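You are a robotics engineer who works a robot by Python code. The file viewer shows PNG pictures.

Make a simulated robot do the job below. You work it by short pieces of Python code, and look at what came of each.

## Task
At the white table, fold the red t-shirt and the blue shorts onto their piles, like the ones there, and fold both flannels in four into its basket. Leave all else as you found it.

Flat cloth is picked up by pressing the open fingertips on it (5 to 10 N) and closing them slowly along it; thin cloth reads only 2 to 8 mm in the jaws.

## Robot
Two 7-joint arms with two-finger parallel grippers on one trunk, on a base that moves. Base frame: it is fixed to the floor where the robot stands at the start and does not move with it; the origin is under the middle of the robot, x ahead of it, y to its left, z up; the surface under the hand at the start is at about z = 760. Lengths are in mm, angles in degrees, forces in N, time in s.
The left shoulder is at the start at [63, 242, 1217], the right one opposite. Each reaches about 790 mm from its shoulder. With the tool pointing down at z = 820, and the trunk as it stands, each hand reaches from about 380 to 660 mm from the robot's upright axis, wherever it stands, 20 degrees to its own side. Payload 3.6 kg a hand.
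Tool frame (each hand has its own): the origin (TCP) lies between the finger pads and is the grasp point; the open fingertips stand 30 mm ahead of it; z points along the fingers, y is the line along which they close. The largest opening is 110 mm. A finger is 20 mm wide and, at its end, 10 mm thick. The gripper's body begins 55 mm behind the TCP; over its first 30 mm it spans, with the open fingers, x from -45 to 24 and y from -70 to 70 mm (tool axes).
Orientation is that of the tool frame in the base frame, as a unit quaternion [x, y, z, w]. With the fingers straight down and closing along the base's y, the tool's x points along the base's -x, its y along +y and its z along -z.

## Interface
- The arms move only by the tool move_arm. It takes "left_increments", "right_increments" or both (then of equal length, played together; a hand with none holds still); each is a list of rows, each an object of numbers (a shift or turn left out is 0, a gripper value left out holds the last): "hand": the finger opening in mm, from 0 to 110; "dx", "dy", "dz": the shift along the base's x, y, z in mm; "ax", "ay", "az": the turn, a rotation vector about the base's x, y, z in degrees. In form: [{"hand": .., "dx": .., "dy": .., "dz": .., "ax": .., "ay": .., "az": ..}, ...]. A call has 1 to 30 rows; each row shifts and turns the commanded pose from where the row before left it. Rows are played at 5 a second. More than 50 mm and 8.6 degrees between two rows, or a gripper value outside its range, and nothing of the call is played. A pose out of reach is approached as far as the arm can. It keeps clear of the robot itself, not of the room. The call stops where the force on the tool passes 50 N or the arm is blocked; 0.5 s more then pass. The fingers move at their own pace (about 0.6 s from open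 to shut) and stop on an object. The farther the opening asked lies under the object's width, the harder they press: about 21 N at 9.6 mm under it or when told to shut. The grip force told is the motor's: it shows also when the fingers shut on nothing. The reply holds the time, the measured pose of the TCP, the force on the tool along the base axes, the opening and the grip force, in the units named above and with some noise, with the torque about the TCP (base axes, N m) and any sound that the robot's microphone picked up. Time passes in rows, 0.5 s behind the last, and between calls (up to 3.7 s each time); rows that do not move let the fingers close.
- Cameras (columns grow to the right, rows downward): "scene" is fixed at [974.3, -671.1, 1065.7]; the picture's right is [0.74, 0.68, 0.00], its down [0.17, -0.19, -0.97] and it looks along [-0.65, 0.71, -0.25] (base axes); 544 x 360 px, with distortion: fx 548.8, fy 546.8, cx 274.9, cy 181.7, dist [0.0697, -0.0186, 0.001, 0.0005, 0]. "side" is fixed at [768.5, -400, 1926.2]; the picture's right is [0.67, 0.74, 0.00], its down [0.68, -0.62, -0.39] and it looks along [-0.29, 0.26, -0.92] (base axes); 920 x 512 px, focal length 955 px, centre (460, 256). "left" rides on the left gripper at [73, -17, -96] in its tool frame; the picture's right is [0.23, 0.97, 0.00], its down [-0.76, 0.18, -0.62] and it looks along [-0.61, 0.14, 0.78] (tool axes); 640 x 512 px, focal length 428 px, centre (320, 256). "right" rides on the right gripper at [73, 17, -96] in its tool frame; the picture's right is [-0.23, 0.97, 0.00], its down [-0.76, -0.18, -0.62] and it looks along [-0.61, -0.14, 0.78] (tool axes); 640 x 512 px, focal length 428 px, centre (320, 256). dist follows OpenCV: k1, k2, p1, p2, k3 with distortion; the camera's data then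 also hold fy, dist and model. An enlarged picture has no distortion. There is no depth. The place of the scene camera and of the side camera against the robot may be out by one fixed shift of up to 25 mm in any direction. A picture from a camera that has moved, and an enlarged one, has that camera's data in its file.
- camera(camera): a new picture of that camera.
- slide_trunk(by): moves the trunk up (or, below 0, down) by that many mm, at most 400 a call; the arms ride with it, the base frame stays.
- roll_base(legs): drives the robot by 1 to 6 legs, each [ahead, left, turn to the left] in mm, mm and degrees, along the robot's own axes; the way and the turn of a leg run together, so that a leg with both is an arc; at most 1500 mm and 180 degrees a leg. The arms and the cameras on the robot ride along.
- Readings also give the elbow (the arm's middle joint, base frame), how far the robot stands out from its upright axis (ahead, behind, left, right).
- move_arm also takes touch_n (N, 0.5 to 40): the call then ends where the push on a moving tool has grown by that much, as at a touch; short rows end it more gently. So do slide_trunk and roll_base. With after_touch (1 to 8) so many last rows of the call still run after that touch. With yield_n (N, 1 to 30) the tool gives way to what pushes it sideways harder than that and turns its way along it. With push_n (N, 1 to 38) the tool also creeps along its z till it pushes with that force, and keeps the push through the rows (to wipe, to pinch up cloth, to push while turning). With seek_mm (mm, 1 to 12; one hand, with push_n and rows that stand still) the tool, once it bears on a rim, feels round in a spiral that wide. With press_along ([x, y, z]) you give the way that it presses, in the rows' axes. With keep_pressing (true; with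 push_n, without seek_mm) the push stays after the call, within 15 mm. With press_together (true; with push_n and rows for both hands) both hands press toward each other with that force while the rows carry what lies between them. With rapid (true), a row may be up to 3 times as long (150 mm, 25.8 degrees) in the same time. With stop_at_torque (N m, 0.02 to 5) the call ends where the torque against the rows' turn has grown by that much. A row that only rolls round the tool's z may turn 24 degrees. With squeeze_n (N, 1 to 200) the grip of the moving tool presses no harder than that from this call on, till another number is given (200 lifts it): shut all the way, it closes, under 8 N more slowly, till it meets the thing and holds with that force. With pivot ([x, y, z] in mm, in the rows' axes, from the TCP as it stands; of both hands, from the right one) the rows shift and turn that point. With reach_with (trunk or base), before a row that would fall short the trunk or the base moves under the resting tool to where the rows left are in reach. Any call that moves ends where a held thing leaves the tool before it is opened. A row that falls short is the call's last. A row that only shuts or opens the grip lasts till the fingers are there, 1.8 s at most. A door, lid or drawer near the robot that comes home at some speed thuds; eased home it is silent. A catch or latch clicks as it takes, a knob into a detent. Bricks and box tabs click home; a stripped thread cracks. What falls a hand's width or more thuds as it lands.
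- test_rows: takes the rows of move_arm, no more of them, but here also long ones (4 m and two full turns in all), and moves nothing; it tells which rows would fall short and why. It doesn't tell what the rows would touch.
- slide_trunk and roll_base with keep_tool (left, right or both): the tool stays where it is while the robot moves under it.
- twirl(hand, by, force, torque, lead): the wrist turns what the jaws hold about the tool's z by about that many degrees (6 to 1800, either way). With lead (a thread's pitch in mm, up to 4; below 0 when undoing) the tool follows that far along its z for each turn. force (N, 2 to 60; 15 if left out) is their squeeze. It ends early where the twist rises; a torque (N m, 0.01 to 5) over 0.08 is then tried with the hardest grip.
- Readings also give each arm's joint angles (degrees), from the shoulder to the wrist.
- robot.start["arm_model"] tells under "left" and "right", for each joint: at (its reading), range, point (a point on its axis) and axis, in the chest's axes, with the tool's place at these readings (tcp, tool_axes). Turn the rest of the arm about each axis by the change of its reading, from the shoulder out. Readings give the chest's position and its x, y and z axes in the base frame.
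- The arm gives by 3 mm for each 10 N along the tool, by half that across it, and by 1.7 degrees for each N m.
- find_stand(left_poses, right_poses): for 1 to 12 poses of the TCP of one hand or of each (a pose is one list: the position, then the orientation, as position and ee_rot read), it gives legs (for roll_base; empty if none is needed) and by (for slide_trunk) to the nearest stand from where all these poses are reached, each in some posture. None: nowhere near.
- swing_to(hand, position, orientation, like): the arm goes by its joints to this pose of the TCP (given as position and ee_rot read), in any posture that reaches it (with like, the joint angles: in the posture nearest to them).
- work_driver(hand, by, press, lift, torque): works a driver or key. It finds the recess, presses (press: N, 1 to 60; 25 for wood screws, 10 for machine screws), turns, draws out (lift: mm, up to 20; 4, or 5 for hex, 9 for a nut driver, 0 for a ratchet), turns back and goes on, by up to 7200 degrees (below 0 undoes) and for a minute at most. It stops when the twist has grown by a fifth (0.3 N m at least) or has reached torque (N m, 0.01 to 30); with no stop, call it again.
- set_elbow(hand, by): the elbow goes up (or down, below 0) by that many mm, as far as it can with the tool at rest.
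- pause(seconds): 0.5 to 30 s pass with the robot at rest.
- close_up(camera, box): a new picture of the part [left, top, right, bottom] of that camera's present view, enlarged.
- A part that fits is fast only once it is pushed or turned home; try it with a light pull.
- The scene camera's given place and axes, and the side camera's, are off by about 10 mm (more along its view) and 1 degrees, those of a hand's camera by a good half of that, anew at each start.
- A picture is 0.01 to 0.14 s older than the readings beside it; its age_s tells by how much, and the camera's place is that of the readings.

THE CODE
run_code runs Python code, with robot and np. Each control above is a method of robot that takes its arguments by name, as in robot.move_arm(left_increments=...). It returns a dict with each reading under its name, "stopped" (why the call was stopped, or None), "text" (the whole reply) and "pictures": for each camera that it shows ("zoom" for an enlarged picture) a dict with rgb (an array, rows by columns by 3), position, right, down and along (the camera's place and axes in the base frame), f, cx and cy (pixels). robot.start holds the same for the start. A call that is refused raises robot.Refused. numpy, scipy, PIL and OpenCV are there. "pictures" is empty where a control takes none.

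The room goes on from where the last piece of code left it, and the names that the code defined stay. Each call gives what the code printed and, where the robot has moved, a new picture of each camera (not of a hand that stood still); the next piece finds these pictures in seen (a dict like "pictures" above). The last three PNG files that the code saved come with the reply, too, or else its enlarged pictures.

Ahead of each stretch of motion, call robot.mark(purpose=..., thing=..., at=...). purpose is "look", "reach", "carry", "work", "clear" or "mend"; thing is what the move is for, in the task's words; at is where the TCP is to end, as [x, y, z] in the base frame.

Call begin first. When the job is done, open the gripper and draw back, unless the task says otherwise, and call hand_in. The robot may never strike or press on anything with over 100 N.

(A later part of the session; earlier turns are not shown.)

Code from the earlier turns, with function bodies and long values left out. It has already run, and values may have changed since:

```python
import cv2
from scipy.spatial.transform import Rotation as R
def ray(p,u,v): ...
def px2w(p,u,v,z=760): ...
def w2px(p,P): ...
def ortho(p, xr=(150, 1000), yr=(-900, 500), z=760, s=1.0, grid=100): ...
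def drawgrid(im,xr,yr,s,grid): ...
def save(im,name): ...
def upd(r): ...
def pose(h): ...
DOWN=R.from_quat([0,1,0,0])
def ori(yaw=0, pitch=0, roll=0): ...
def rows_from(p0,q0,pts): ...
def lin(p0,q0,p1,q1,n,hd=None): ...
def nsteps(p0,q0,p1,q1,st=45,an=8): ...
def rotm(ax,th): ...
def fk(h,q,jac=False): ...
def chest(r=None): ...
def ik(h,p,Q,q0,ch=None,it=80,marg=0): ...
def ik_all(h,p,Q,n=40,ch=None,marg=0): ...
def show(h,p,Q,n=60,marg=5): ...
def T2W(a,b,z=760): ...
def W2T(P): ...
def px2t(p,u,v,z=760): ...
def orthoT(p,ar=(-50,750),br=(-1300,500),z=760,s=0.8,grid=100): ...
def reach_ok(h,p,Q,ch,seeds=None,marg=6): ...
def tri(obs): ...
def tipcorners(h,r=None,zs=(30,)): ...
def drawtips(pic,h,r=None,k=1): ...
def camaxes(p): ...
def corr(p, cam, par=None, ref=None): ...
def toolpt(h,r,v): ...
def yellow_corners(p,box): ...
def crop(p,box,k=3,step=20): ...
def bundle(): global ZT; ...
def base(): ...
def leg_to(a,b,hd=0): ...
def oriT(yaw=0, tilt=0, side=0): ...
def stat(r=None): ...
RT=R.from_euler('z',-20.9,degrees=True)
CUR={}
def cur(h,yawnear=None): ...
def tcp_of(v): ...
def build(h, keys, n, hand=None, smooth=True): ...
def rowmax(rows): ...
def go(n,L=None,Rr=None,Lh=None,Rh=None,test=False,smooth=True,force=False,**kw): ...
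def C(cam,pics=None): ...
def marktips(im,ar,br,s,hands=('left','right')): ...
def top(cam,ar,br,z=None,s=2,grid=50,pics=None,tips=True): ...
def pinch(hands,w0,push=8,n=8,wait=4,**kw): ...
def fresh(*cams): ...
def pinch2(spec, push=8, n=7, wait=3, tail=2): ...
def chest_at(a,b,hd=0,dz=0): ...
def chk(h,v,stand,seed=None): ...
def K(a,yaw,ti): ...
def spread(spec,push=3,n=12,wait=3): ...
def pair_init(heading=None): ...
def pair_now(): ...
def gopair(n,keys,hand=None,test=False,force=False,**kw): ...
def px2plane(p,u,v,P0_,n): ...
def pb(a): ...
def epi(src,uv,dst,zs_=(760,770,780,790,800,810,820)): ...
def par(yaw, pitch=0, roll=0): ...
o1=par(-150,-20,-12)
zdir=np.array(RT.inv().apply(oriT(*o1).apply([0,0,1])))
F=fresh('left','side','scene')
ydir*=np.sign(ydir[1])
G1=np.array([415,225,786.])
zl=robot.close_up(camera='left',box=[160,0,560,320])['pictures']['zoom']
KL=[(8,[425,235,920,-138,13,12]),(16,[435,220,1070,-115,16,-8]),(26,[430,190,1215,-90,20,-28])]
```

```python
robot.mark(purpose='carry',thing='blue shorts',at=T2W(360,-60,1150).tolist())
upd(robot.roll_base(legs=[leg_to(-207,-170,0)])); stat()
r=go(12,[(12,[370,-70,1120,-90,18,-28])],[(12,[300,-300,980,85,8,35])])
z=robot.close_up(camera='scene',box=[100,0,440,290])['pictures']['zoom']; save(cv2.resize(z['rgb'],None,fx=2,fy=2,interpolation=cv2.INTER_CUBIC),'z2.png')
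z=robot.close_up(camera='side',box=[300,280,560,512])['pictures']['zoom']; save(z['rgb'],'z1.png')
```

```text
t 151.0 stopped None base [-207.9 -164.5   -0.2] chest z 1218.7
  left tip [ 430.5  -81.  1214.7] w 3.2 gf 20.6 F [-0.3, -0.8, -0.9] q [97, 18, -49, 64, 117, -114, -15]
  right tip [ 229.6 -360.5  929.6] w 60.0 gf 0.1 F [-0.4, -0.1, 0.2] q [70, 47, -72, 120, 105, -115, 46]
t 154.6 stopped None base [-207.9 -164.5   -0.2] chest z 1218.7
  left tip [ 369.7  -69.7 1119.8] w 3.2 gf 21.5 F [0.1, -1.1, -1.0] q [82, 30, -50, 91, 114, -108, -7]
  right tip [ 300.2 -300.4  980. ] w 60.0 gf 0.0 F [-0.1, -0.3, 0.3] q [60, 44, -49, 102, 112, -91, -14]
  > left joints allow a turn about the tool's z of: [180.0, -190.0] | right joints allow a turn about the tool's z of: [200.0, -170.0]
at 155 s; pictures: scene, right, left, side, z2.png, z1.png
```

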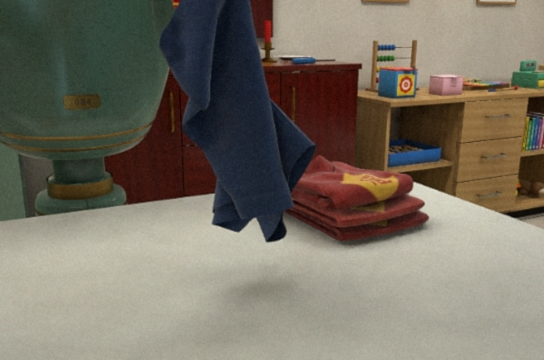

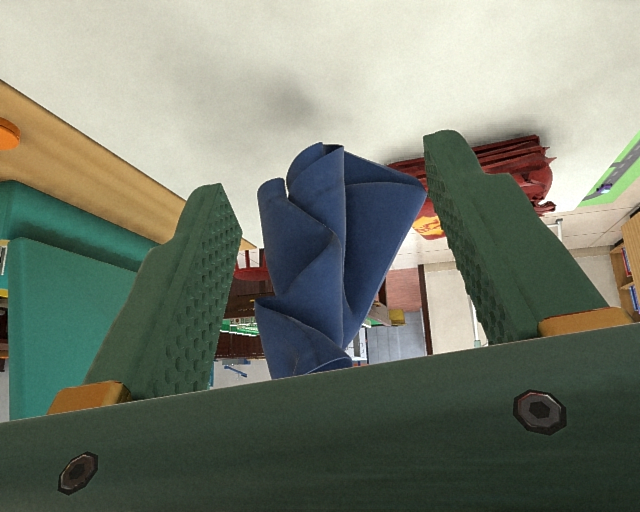

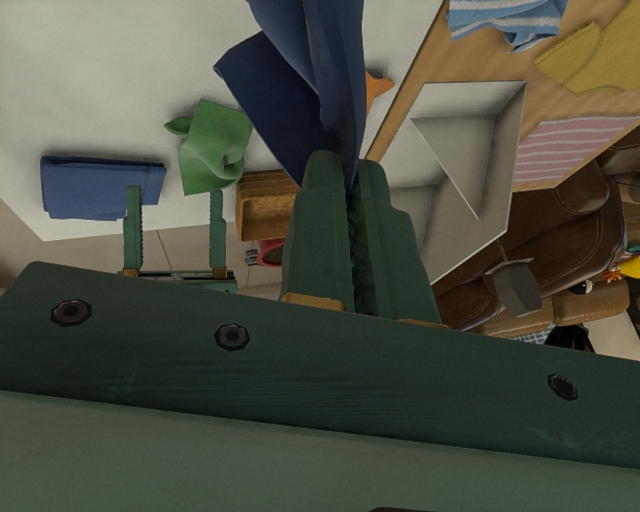

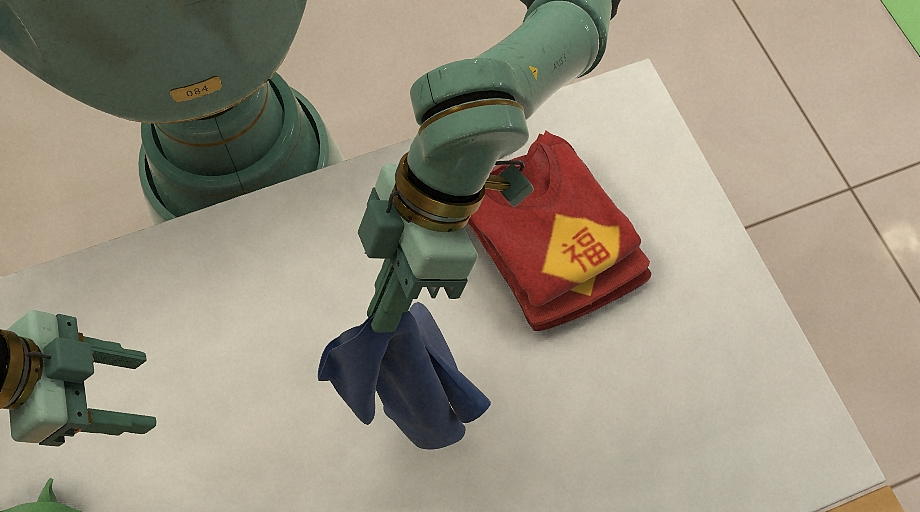

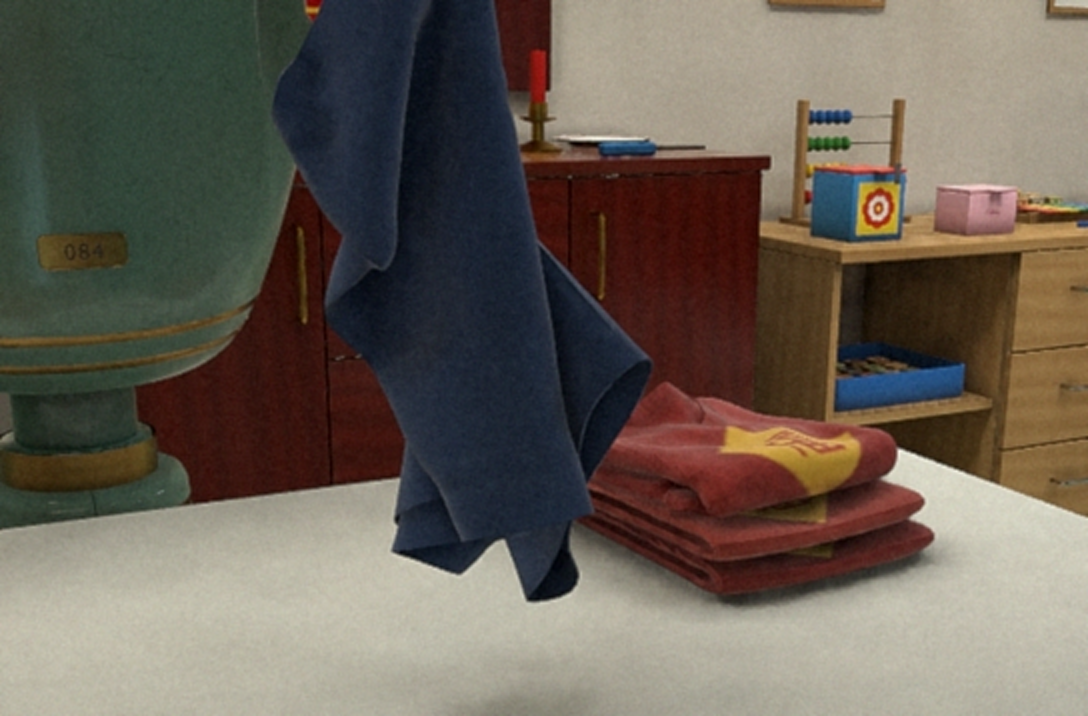

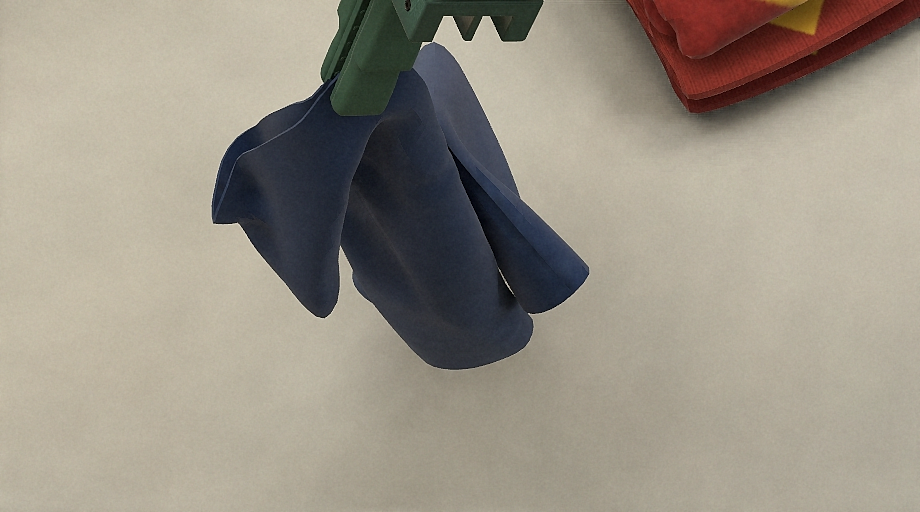

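```python
F=fresh()
ZR=corr(robot.close_up(camera='right',box=[190,130,500,380])['pictures']['zoom'],'right',ref=F['right'])
ZSd=corr(z,'side'); ZSn=corr(robot.close_up(camera='scene',box=[100,0,440,290])['pictures']['zoom'],'scene')
def bright(im,g=0.6): return (255*(im/255.)**g).astype(np.uint8)
save(bright(cv2.resize(ZR['rgb'],None,fx=2,fy=2,interpolation=cv2.INTER_CUBIC))[::-1,::-1].copy(),'z1.png')
za=robot.close_up(camera='scene',box=[130,0,340,139])['pictures']['zoom']; zb=robot.close_up(camera='scene',box=[150,110,360,249])['pictures']['zoom']
save(bright(cv2.resize(np.vstack([za['rgb'],zb['rgb']]),None,fx=1.8,fy=1.8,interpolation=cv2.INTER_CUBIC)),'z2.png')
RCn=C('right',F); LCn=C('left',F); G=T2W(*cur('left')[:3])
for nm,obs in [('P1',[(ZSd,(213,222)),(ZSn,(137.5,47.5)),(LCn,(215,66))]),('P2',[(ZSd,(325,316)),(ZSn,(195,132)),(RCn,(256,302))]),('P3',[(ZSn,(164,152)),(RCn,(332,236))]),('P4',[(ZSd,(588,270)),(ZSn,(325,181))]),('P5',[(ZSd,(435,43)),(RCn,(427,188))]),('P6',[(ZSn,(264,300)),(RCn,(322,143))]),('P7',[(ZSn,(196,275)),(RCn,(344,147))]),('P8',[(ZSn,(232,270)),(RCn,(284,179))])]:
    X,res=tri(obs); print(nm,W2T(X),res,'from grip',round(np.linalg.norm(X-G)))
```

```text
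P1 [ 351.5 -128.4 1027.6] [15.6 14.3 18.6] from grip 111
P2 [ 408.5 -103.   976.2] [1.5 1.4 0.5] from grip 152
P3 [ 339.7 -110.6  941.2] [8.8 8.8] from grip 186
P4 [419.6  16.5 927.3] [1.1 1.1] from grip 217
P5 [263.   -3.8 859. ] [0.6 0.6] from grip 289
P6 [365.4 -20.4 798.5] [1.7 1.7] from grip 325
P7 [334.1 -75.8 830.6] [6.3 6.3] from grip 291
P8 [395.5 -64.2 850.3] [2.8 2.8] from grip 271
at 159 s; pictures: z1.png, z2.png
```

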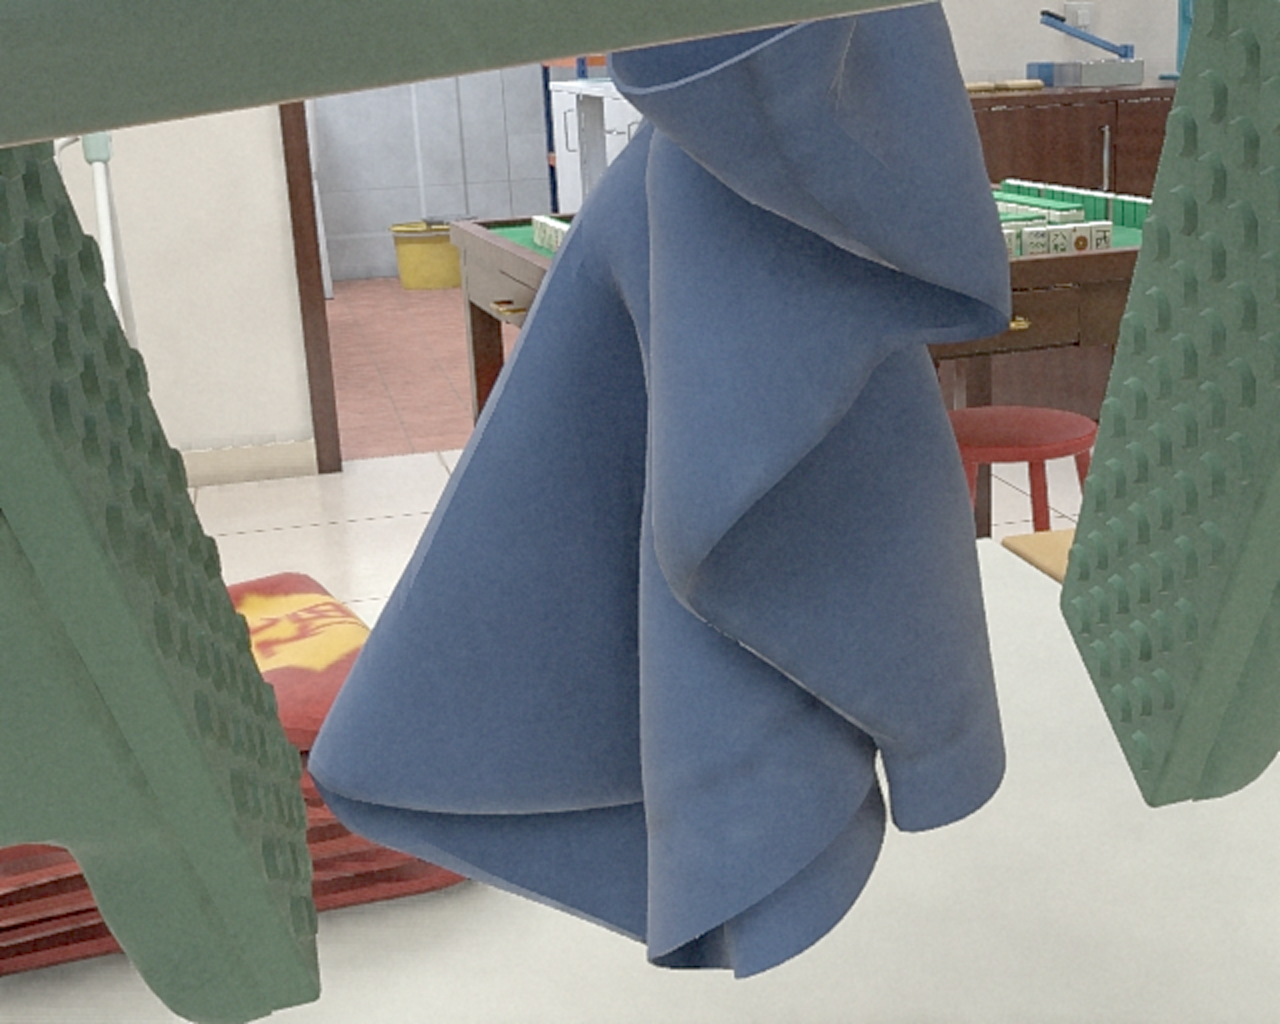

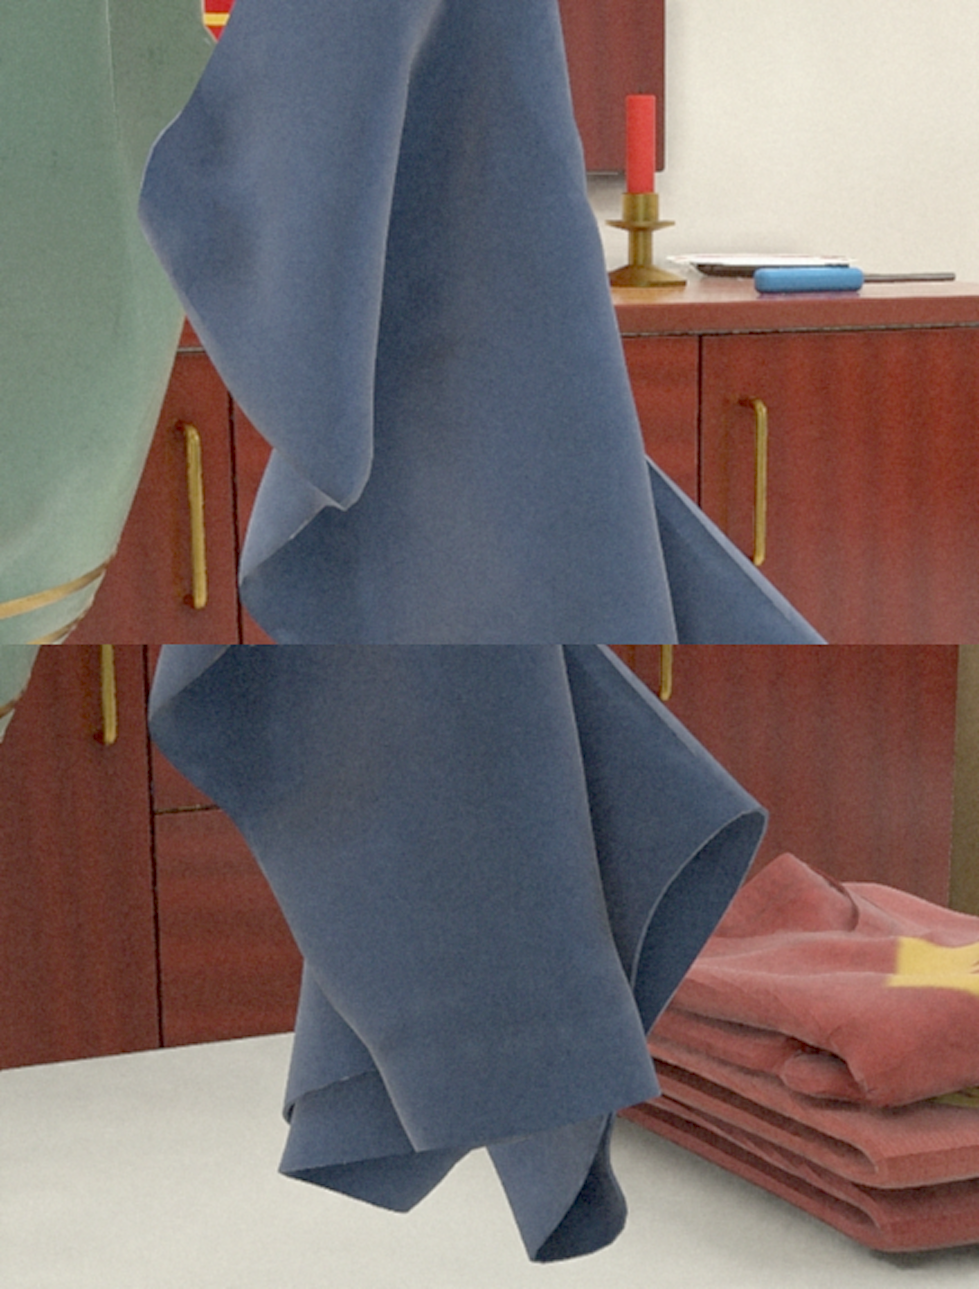

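```python
Zb=corr(zb,'scene')
def fromz2(u,v): return (u/1.8,v/1.8-za['rgb'].shape[0])
def fromr(u,v): return (639.5-u/2,511.5-v/2)
zs2=corr(robot.close_up(camera='side',box=[370,390,500,462])['pictures']['zoom'],'side'); save(bright(zs2['rgb']),'z1.png')
for nm,s_,r_ in [('Wa',(415,1150),(900,830)),('band',(375,1055),(888,742)),('P3',(150,715),(695,600)),('Wb?',(410,1212),(735,965)),('fold',(280,1172),(650,962)),('P6',(540,1262),(740,977))]:
    X,res=tri([(Zb,fromz2(*s_)),(ZR,fromr(*r_))]); print(nm,W2T(X),res,w2px(zs2,X))
for uv in [(500,1135),(580,1117),(660,1095)]:
    print(uv,[(W2T(px2w(Zb,*fromz2(*uv),z_)).round().tolist(),w2px(zs2,px2w(Zb,*fromz2(*uv),z_)).round().tolist()) for z_ in (850,855,860,865,870)])
```

```text
Wa [397.8 -64.3 849.4] [1.5 1.5] [284.1 269.4]
band [393.1 -71.9 874.2] [2.6 2.6] [218.5 222.2]
P3 [ 339.8 -112.   939.5] [8.8 8.8] [-188.9 -119.2]
Wb? [359.1 -50.9 816.4] [0.3 0.3] [289.4  67.6]
fold [335.4 -75.3 828.9] [5.4 5.4] [ 94.7 -31.5]
P6 [367.1 -18.7 797. ] [3.3 3.3] [493.1  72.5]
(500, 1135) [([401.0, -44.0, 850.0], [413.0, 243.0]), ([415.0, -50.0, 855.0], [406.0, 328.0]), ([428.0, -56.0, 860.0], [399.0, 414.0]), ([441.0, -62.0, 865.0], [392.0, 502.0]), ([454.0, -68.0, 870.0], [384.0, 592.0])]
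(580, 1117) [([397.0, -20.0, 850.0], [544.0, 165.0]), ([411.0, -27.0, 855.0], [535.0, 251.0]), ([424.0, -33.0, 860.0], [526.0, 338.0]), ([437.0, -40.0, 865.0], [517.0, 427.0]), ([451.0, -47.0, 870.0], [508.0, 518.0])]
(660, 1095) [([390.0, 6.0, 850.0], [682.0, 65.0]), ([404.0, -1.0, 855.0], [672.0, 151.0]), ([417.0, -9.0, 860.0], [660.0, 240.0]), ([431.0, -16.0, 865.0], [649.0, 330.0]), ([444.0, -23.0, 870.0], [637.0, 422.0])]
at 159 s; pictures: z1.png
```

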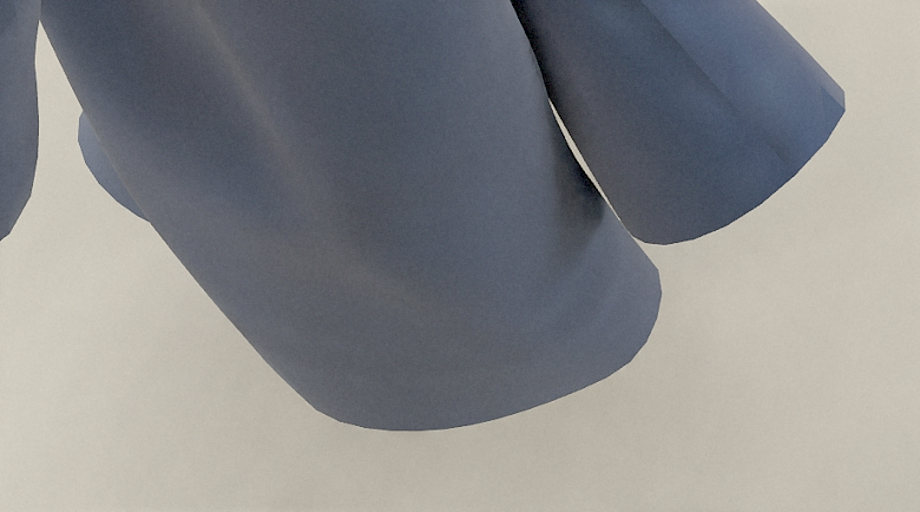

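```python
ZL=corr(robot.close_up(camera='left',box=[190,0,410,176])['pictures']['zoom'],'left',ref=F['left'])
zs3=corr(robot.close_up(camera='side',box=[290,305,430,430])['pictures']['zoom'],'side')
Za_=corr(za,'scene'); ZR2=corr(robot.close_up(camera='right',box=[240,280,380,392])['pictures']['zoom'],'right',ref=F['right'])
X,res=tri([(ZSd,(213,222)),(LCn,(215,66))]); print(W2T(X),res)
def dots(p,Xs,g=0.6):
    im=bright(np.ascontiguousarray(p['rgb']),g)
    for i,X_ in enumerate(Xs):
        uv=w2px(p,X_)
        if np.isfinite(uv).all(): cv2.circle(im,(int(round(uv[0])),int(round(uv[1]))),4,[(255,0,0),(0,255,0),(255,255,0),(255,0,255),(0,255,255),(255,128,0)][i%6],-1)
    return im
X2=T2W(408.5,-103,976.2)
save(np.hstack([dots(ZL,[X,X2]),dots(ZR2,[X,X2])]),'z1.png'); save(np.hstack([dots(zs3,[X,X2])[:360,:],dots(Za_,[X,X2])[:360]]) if False else dots(zs3,[X,X2]),'z2.png'); save(dots(Za_,[X,X2]),'z3.png')
```

```text
[ 347.5 -139.6  991.9] [7.4 7.4]
at 159 s; pictures: z1.png, z2.png, z3.png
```

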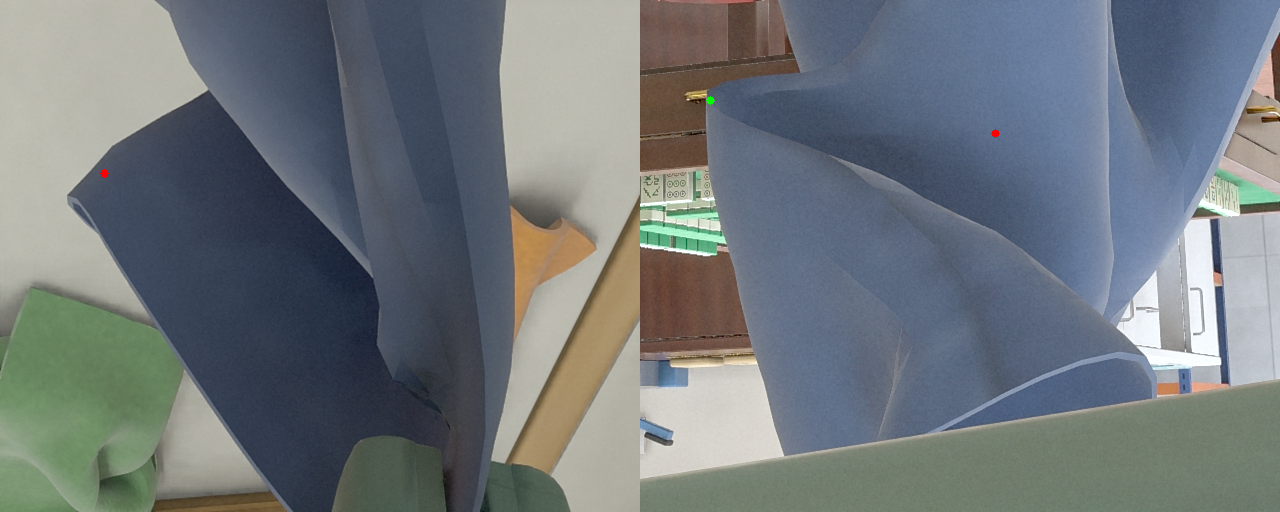

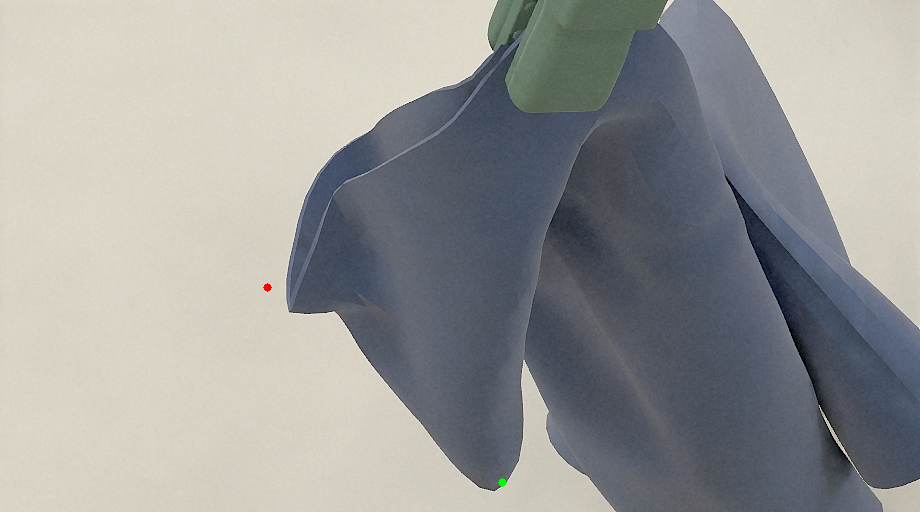

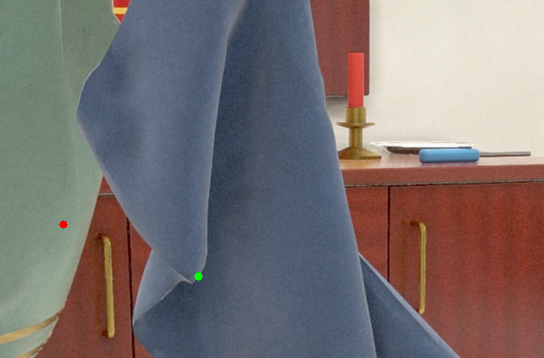

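```python
Xs=[]
for nm,obs in [('end s+sc',[(zs3,(290,311)),(Za_,(77,112))]),('end s+r',[(zs3,(290,311)),(ZR2,(485,355))]),('kink s+sc',[(zs3,(337,190)),(Za_,(97,68))]),('seam s+r',[(zs3,(337,313)),(ZR2,(370,235))]),('L+r',[(ZL,(68,198)),(ZR2,(510,365))]),('L+sc',[(ZL,(68,198)),(Za_,(77,112))])]:
    X,res=tri(obs); Xs.append(X); print(nm,W2T(X),res,round(np.linalg.norm(X-G)))
save(np.hstack([dots(ZL,Xs),dots(ZR2,Xs)]),'z1.png'); save(dots(zs3,Xs),'z2.png'); save(dots(Za_,Xs),'z3.png')
```

```text
end s+sc [ 369.2 -135.9 1037.2] [1.3 1.3] 106
end s+r [ 347.3 -132.3 1019.9] [16.3 16.3] 120
kink s+sc [ 350.7 -119.3 1053.6] [4. 4.] 85
seam s+r [ 356.6 -124.1 1003.4] [6.7 6.7] 129
L+r [ 334.8 -110.5 1026.4] [2.7 2.7] 108
L+sc [ 335.8 -121.4 1029.9] [9.6 9.6] 109
at 159 s; pictures: z1.png, z2.png, z3.png
```

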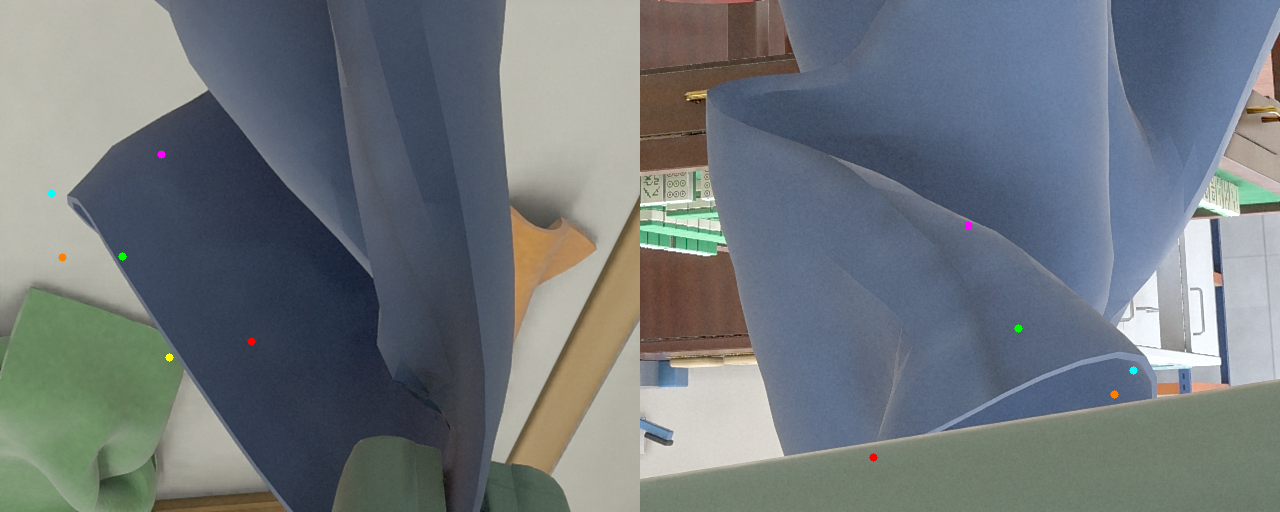

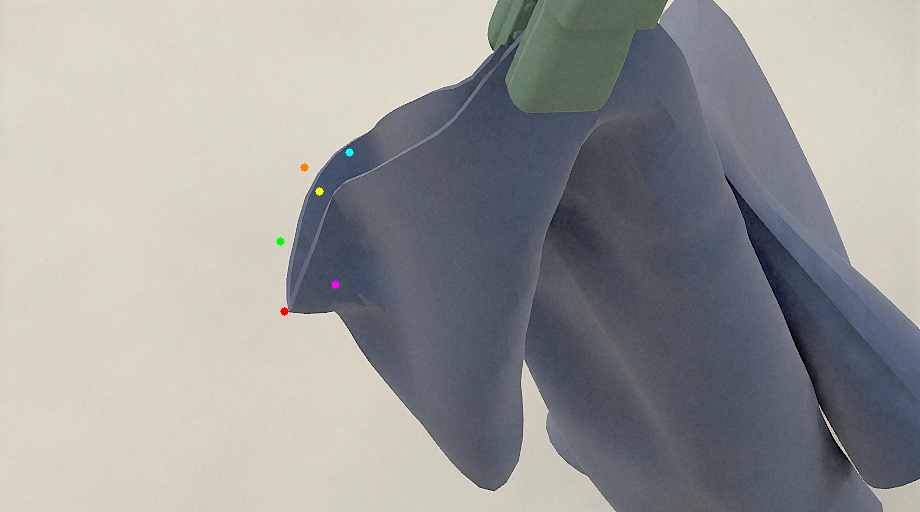

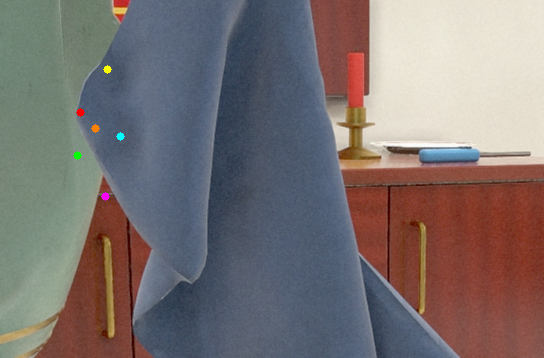

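```python
def oriz(zv,xv):
    zv=np.array(zv,float); zv/=np.linalg.norm(zv); xv=np.array(xv,float); xv-=zv*(xv@zv); xv/=np.linalg.norm(xv)
    return RT*R.from_matrix(np.array([xv,np.cross(zv,xv),zv]).T)
def showT(h,tip,Q,n=50,ch=None):
    p=T2W(*tip)-Q.apply([0,0,30]); sols=ik_all(h,p,Q,n,ch=ch,marg=4); sg=1 if h=='left' else -1
    last=None; b0=base()[1]
    for qq,pts in sorted(sols,key=lambda a:(np.sign(a[0][5]),a[1][3][2])):
        e=W2T(pts[3])
        if (e[1]-b0)*sg<220 or e[2]>1300 or qq[1]>90 or (last is not None and np.abs(qq-last).max()<25): continue
        last=qq; print('   ',qq.round(),e.round())
for nm,zv,xv in [('cam down',(0,1,-0.1),(0,0,-1)),('cam up',(0,1,-0.1),(0,0,1)),('cam up, from nearer',(0.4,1,-0.1),(0,0,1))]:
    print(nm); showT('right',(369,-120,1025),oriz(zv,xv))
for tip in [(130,-310,1100),(300,-310,1150),(470,-310,775)]:
    for yaw in (90,-90,-60):
        print(tip,yaw); showT('right',tip,oriT(yaw,25 if tip[0]>400 else 10,20),30)
```

```text
cam down
    [ 49.  -1. -14.  62. 119. -95. -46.] [  88. -397. 1006.]
    [ 66.  20. -65.  62. 160. -63. -72.] [ 123. -489. 1073.]
    [  83.   22. -100.   62. -160.  -57.  -95.] [ 147. -498. 1142.]
    [  94.   18. -123.   62. -131.  -61. -108.] [ 159. -482. 1187.]
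    [ 102.   11. -143.   62. -105.  -71. -115.] [ 167. -450. 1222.]
    [ 63.  18. -57.  62. -63.  66.  77.] [ 117. -481. 1059.]
    [ 73.  22. -79.  62. -36.  59.  68.] [ 133. -498. 1101.]
    [  85.   22. -103.   62.   -6.   57.   52.] [ 149. -497. 1149.]
    [  98.   15. -133.   62.   26.   66.   32.] [ 163. -468. 1205.]
cam up
    [ 53.   7. -29.  62. 129. -83. 128.] [  97. -434. 1018.]
    [ 66.  20. -65.  62. 160. -63. 108.] [ 123. -489. 1073.]
    [  84.   22. -101.   62. -158.  -57.   84.] [ 148. -498. 1145.]
    [  96.   17. -127.   62. -125.  -63.   70.] [ 161. -476. 1195.]
    [  50.    0.  -15.   62. -116.   94. -103.] [  89. -401. 1007.]
    [  59.   15.  -48.   62.  -74.   71. -101.] [ 111. -469. 1044.]
    [  84.   22. -101.   62.  -10.   57. -126.] [ 147. -498. 1144.]
    [  98.   16. -131.   62.   24.   65. -146.] [ 163. -471. 1201.]
cam up, from nearer
    [ 36.   5. -22.  88.  95. -61. 141.] [  31. -425.  957.]
    [ 68.  31. -79.  88. 158. -14.  93.] [ 105. -544. 1084.]
    [  80.   32.  -96.   88. -141.  -16.   43.] [ 123. -546. 1130.]
    [  99.   25. -126.   88.  -91.  -35.   20.] [ 149. -518. 1209.]
    [  37.    7.  -23.   88. -116.   59.  -71.] [  33. -431.  959.]
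    [ 57.  28. -63.  88. -68.  23. -69.] [  86. -531. 1042.]
    [ 67.  31. -78.  88. -33.  15. -91.] [ 104. -544. 1081.]
    [  75.   32.  -89.   88.    9.   13. -126.] [ 116. -547. 1112.]
    [  87.   30. -108.   88.   53.   22. -164.] [ 134. -540. 1160.]
(130, -310, 1100) 90
(130, -310, 1100) -90
(130, -310, 1100) -60
(300, -310, 1150) 90
    [  87.   36.  -49.  100.  136. -130.   15.] [ 120. -574. 1188.]
    [ 109.   44.  -81.  100. -107.  100.  116.] [  93. -604. 1272.]
(300, -310, 1150) -90
    [  83.   33.  -43.  100.  137. -138. -159.] [ 125. -562. 1171.]
    [  80.   30.  -38.  100. -157.  146.  -91.] [ 129. -550. 1157.]
    [  95.   41.  -61.  100. -124.  117.  -71.] [ 110. -591. 1221.]
(300, -310, 1150) -60
    [  91.   39.  -56.  100.  134. -122.  161.] [ 115. -584. 1205.]
    [  82.   32.  -41.  100. -151.  141. -117.] [ 127. -557. 1165.]
    [  95.   41.  -61.  100. -124.  117. -101.] [ 110. -591. 1220.]
(470, -310, 775) 90
    [ 52.  -2.  -2.  39.  42. -71. -79.] [  99. -397. 1018.]
    [ 66.  16. -74.  39.  93. -49. -66.] [ 125. -467. 1066.]
    [  78.   16. -110.   39.  123.  -35.  -73.] [ 143. -464. 1105.]
    [  85.   11. -138.   39.  160.  -27.  -90.] [ 155. -446. 1131.]
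    [  55.    8.  -32.   39. -151.   64.   75.] [ 105. -436. 1028.]
    [  80.   14. -120.   39.  -61.   31.   87.] [ 148. -459. 1115.]
    [  85.   10. -139.   39.  -31.   26.   76.] [ 156. -444. 1132.]
(470, -310, 775) -90
    [ 52.  -5.   7.  39.  35. -73.  98.] [  99. -385. 1019.]
    [ 73.  17. -97.  39. 110. -40. 111.] [ 137. -468. 1091.]
    [  54.    5.  -23.   39. -159.   66. -109.] [ 103. -425. 1024.]
    [  76.   16. -106.   39.  -80.   36.  -90.] [ 141. -466. 1100.]
    [  86.   10. -142.   39.  -26.   26. -107.] [ 157. -442. 1135.]
(470, -310, 775) -60
    [ 52.  -2.   0.  39.  40. -72.  70.] [  99. -395. 1018.]
    [ 74.  16. -99.  39. 112. -39.  81.] [ 138. -468. 1093.]
    [  54.    5.  -23.   39. -159.   67. -139.] [ 102. -425. 1023.]
    [  77.   16. -107.   39.  -78.   36. -120.] [ 142. -466. 1102.]
    [  85.   11. -137.   39.  -35.   27. -132.] [ 155. -446. 1130.]
at 159 s; pictures: none, as the robot has not moved
```

```python
CUR['right']=cur('right',85)
robot.mark(purpose='reach',thing='blue shorts',at=T2W(369,-150,1030).tolist())
r=go(25,None,[(25,[369,-178,1033,-90,0,80])],None,[(1,60),(20,50)])
if r:
    F=fresh(); zr=robot.close_up(camera='right',box=[170,60,490,316])['pictures']['zoom']; save(bright(cv2.resize(zr['rgb'],None,fx=1.6,fy=1.6,interpolation=cv2.INTER_CUBIC)),'z1.png')
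    print(w2px(C('right',F),T2W(369,-136,1037)))
```

```text
t 164.5 stopped None base [-207.9 -164.5   -0.2] chest z 1219.5
  left tip [ 369.7  -69.7 1119.7] w 3.2 gf 20.4 F [-0.1, -1.0, -0.8] q [82, 30, -50, 91, 114, -108, -8]
  right tip [ 368.9 -177.7 1033. ] w 51.2 gf 0.1 F [-0.9, -0.5, 0.0] q [61, 24, -50, 67, 147, -74, 122]
  > right joints allow a turn about the tool's z of: [60.0, -320.0]
[313.9 104.3]
at 165 s; pictures: scene, right, side, z1.png
```

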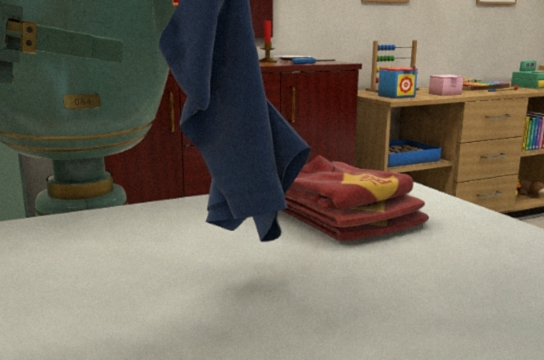

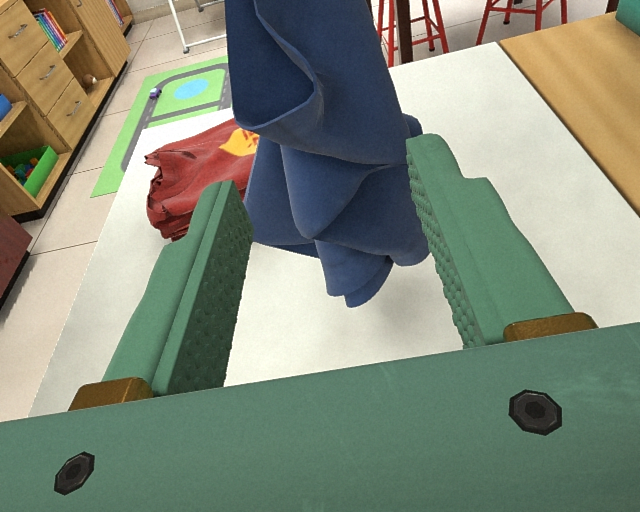

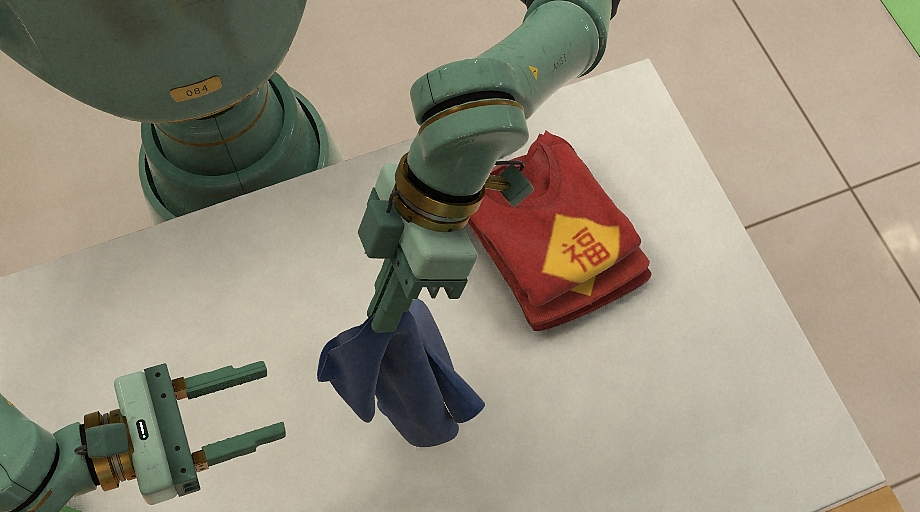

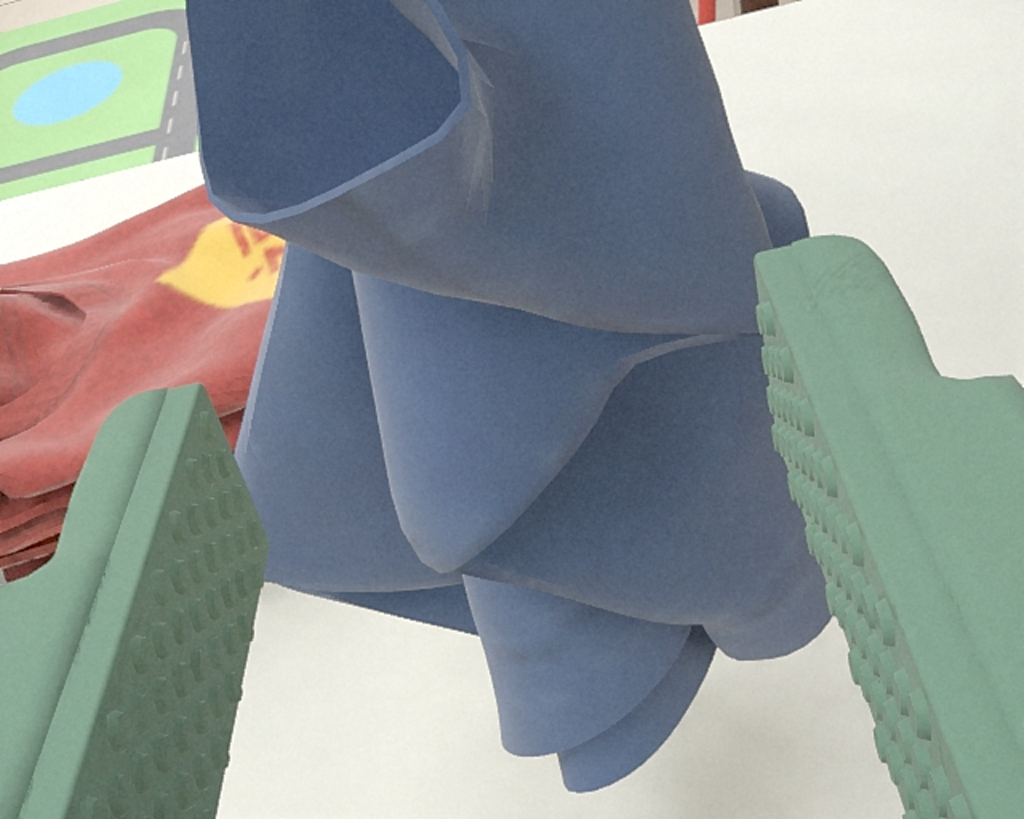

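```python
X,res=tri([(C('right',F),(315.5,92)),(C('side',F),(318.5,380)),(C('scene',F),(160,43))]); Hc=W2T(X); print(Hc,res)
g=[Hc[0]-2,Hc[1]+20,Hc[2]-13]
r=go(12,None,[(6,g+[-90,0,80]),(12,g+[-90,0,80])],None,[(6,52),(11,0)])
zr=robot.close_up(camera='right',box=[170,60,490,316])['pictures']['zoom']; save(bright(cv2.resize(zr['rgb'],None,fx=1.6,fy=1.6,interpolation=cv2.INTER_CUBIC)),'z1.png')
zs3=robot.close_up(camera='side',box=[260,305,430,430])['pictures']['zoom']; save(bright(zs3['rgb']),'z2.png')
```

```text
[ 369.8 -135.  1039.3] [1.7 0.9 2.1]
t 173.0 stopped None base [-207.9 -164.5   -0.2] chest z 1219.5
  left tip [ 369.8  -69.6 1119.7] w 3.2 gf 20.3 F [0.2, -0.9, -0.9] q [82, 30, -50, 91, 114, -108, -8]
  right tip [ 367.3 -114.9 1026.4] w 2.8 gf 20.3 F [-0.9, -0.6, 0.2] q [62, 17, -52, 65, 141, -68, 122]
  > right joints allow a turn about the tool's z of: [60.0, -310.0]
at 173 s; pictures: scene, right, side, z1.png, z2.png
```

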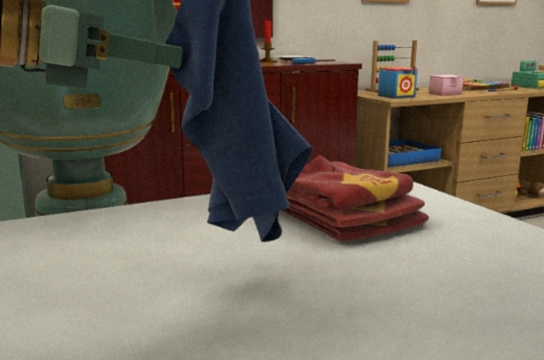

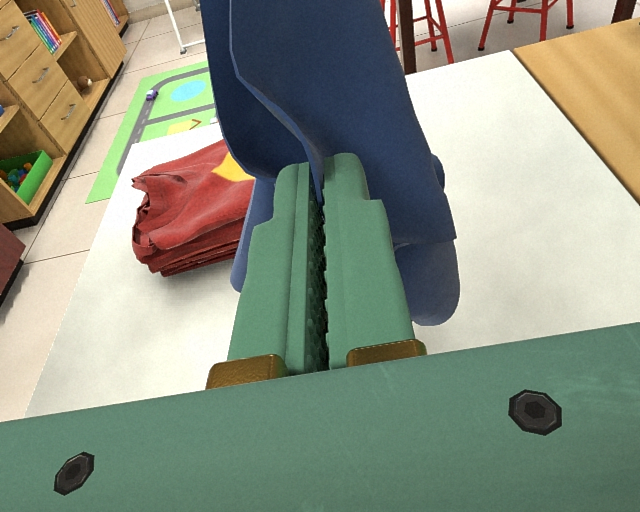

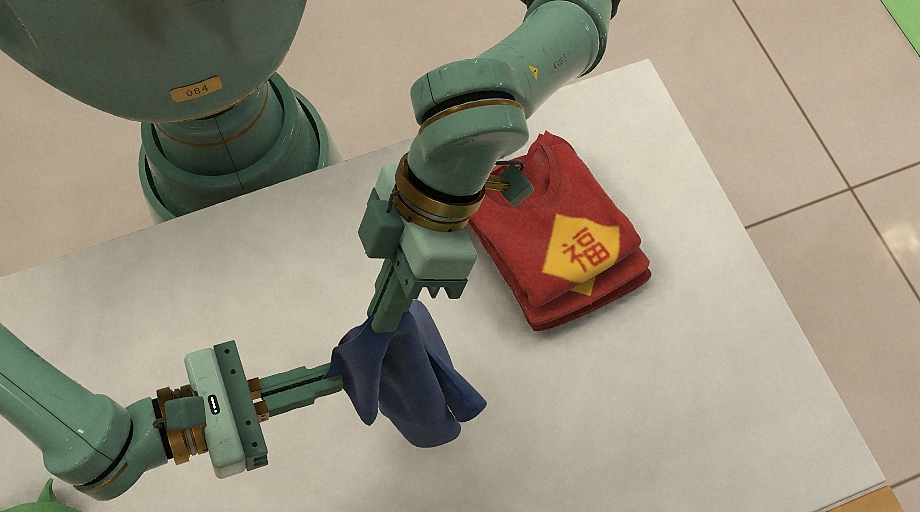

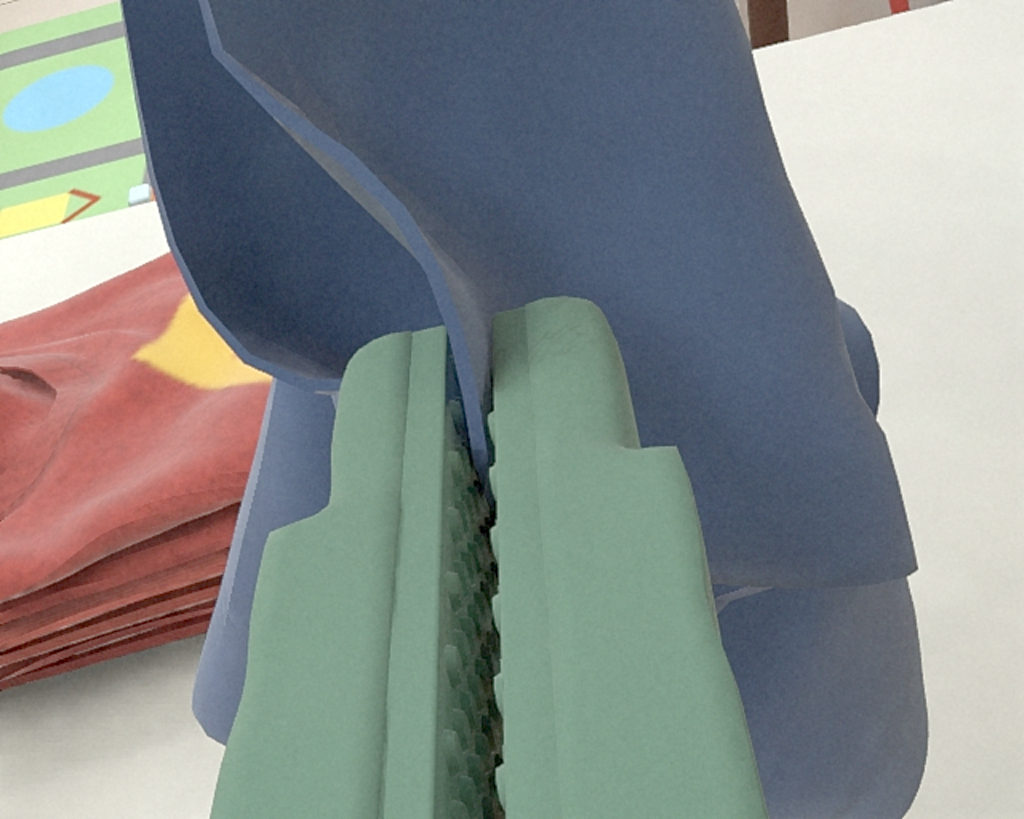

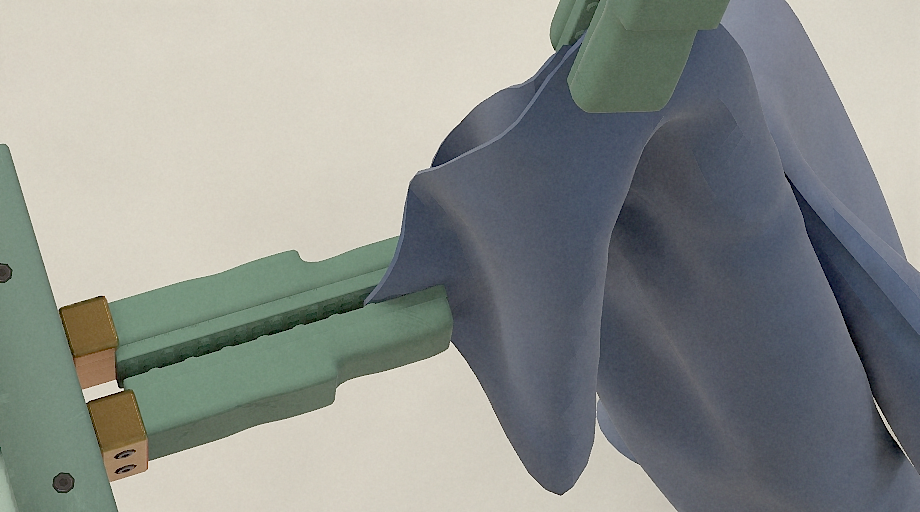

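```python
robot.mark(purpose='work',thing='blue shorts',at=T2W(360,-200,1215).tolist())
KR=[(6,[367,-160,1110,-70,0,72]),(16,[362,-195,1180,0,8,42]),(30,[360,-200,1190,90,12,30])]
KL=[(5,[370,-69,1119,-90,18,-28]),(7,[370,-62,1122,-90,18,-29]),(14,[368,10,1100,-90,14,-40]),(30,[360,20,990,-90,5,-62])]
r=go(30,KL,KR,[(4,0),(6,30),(10,50)],None)
if r:
    z=robot.close_up(camera='scene',box=[0,0,340,290])['pictures']['zoom']; save(bright(cv2.resize(z['rgb'],None,fx=2,fy=2,interpolation=cv2.INTER_CUBIC)),'z2.png')
```

```text
Traceback (most recent call last):
  File "code70", line 5, in <module>
    r=go(30,KL,KR,[(4,0),(6,30),(10,50)],None)
  File "code17", line 35, in go
    r=upd(robot.move_arm(**args,**kw))
          ~~~~~~~~~~~~~~^^^^^^^^^^^^^
Refused: row 10 steps farther than a row can; nothing moved
at 173 s; pictures: scene, side
```

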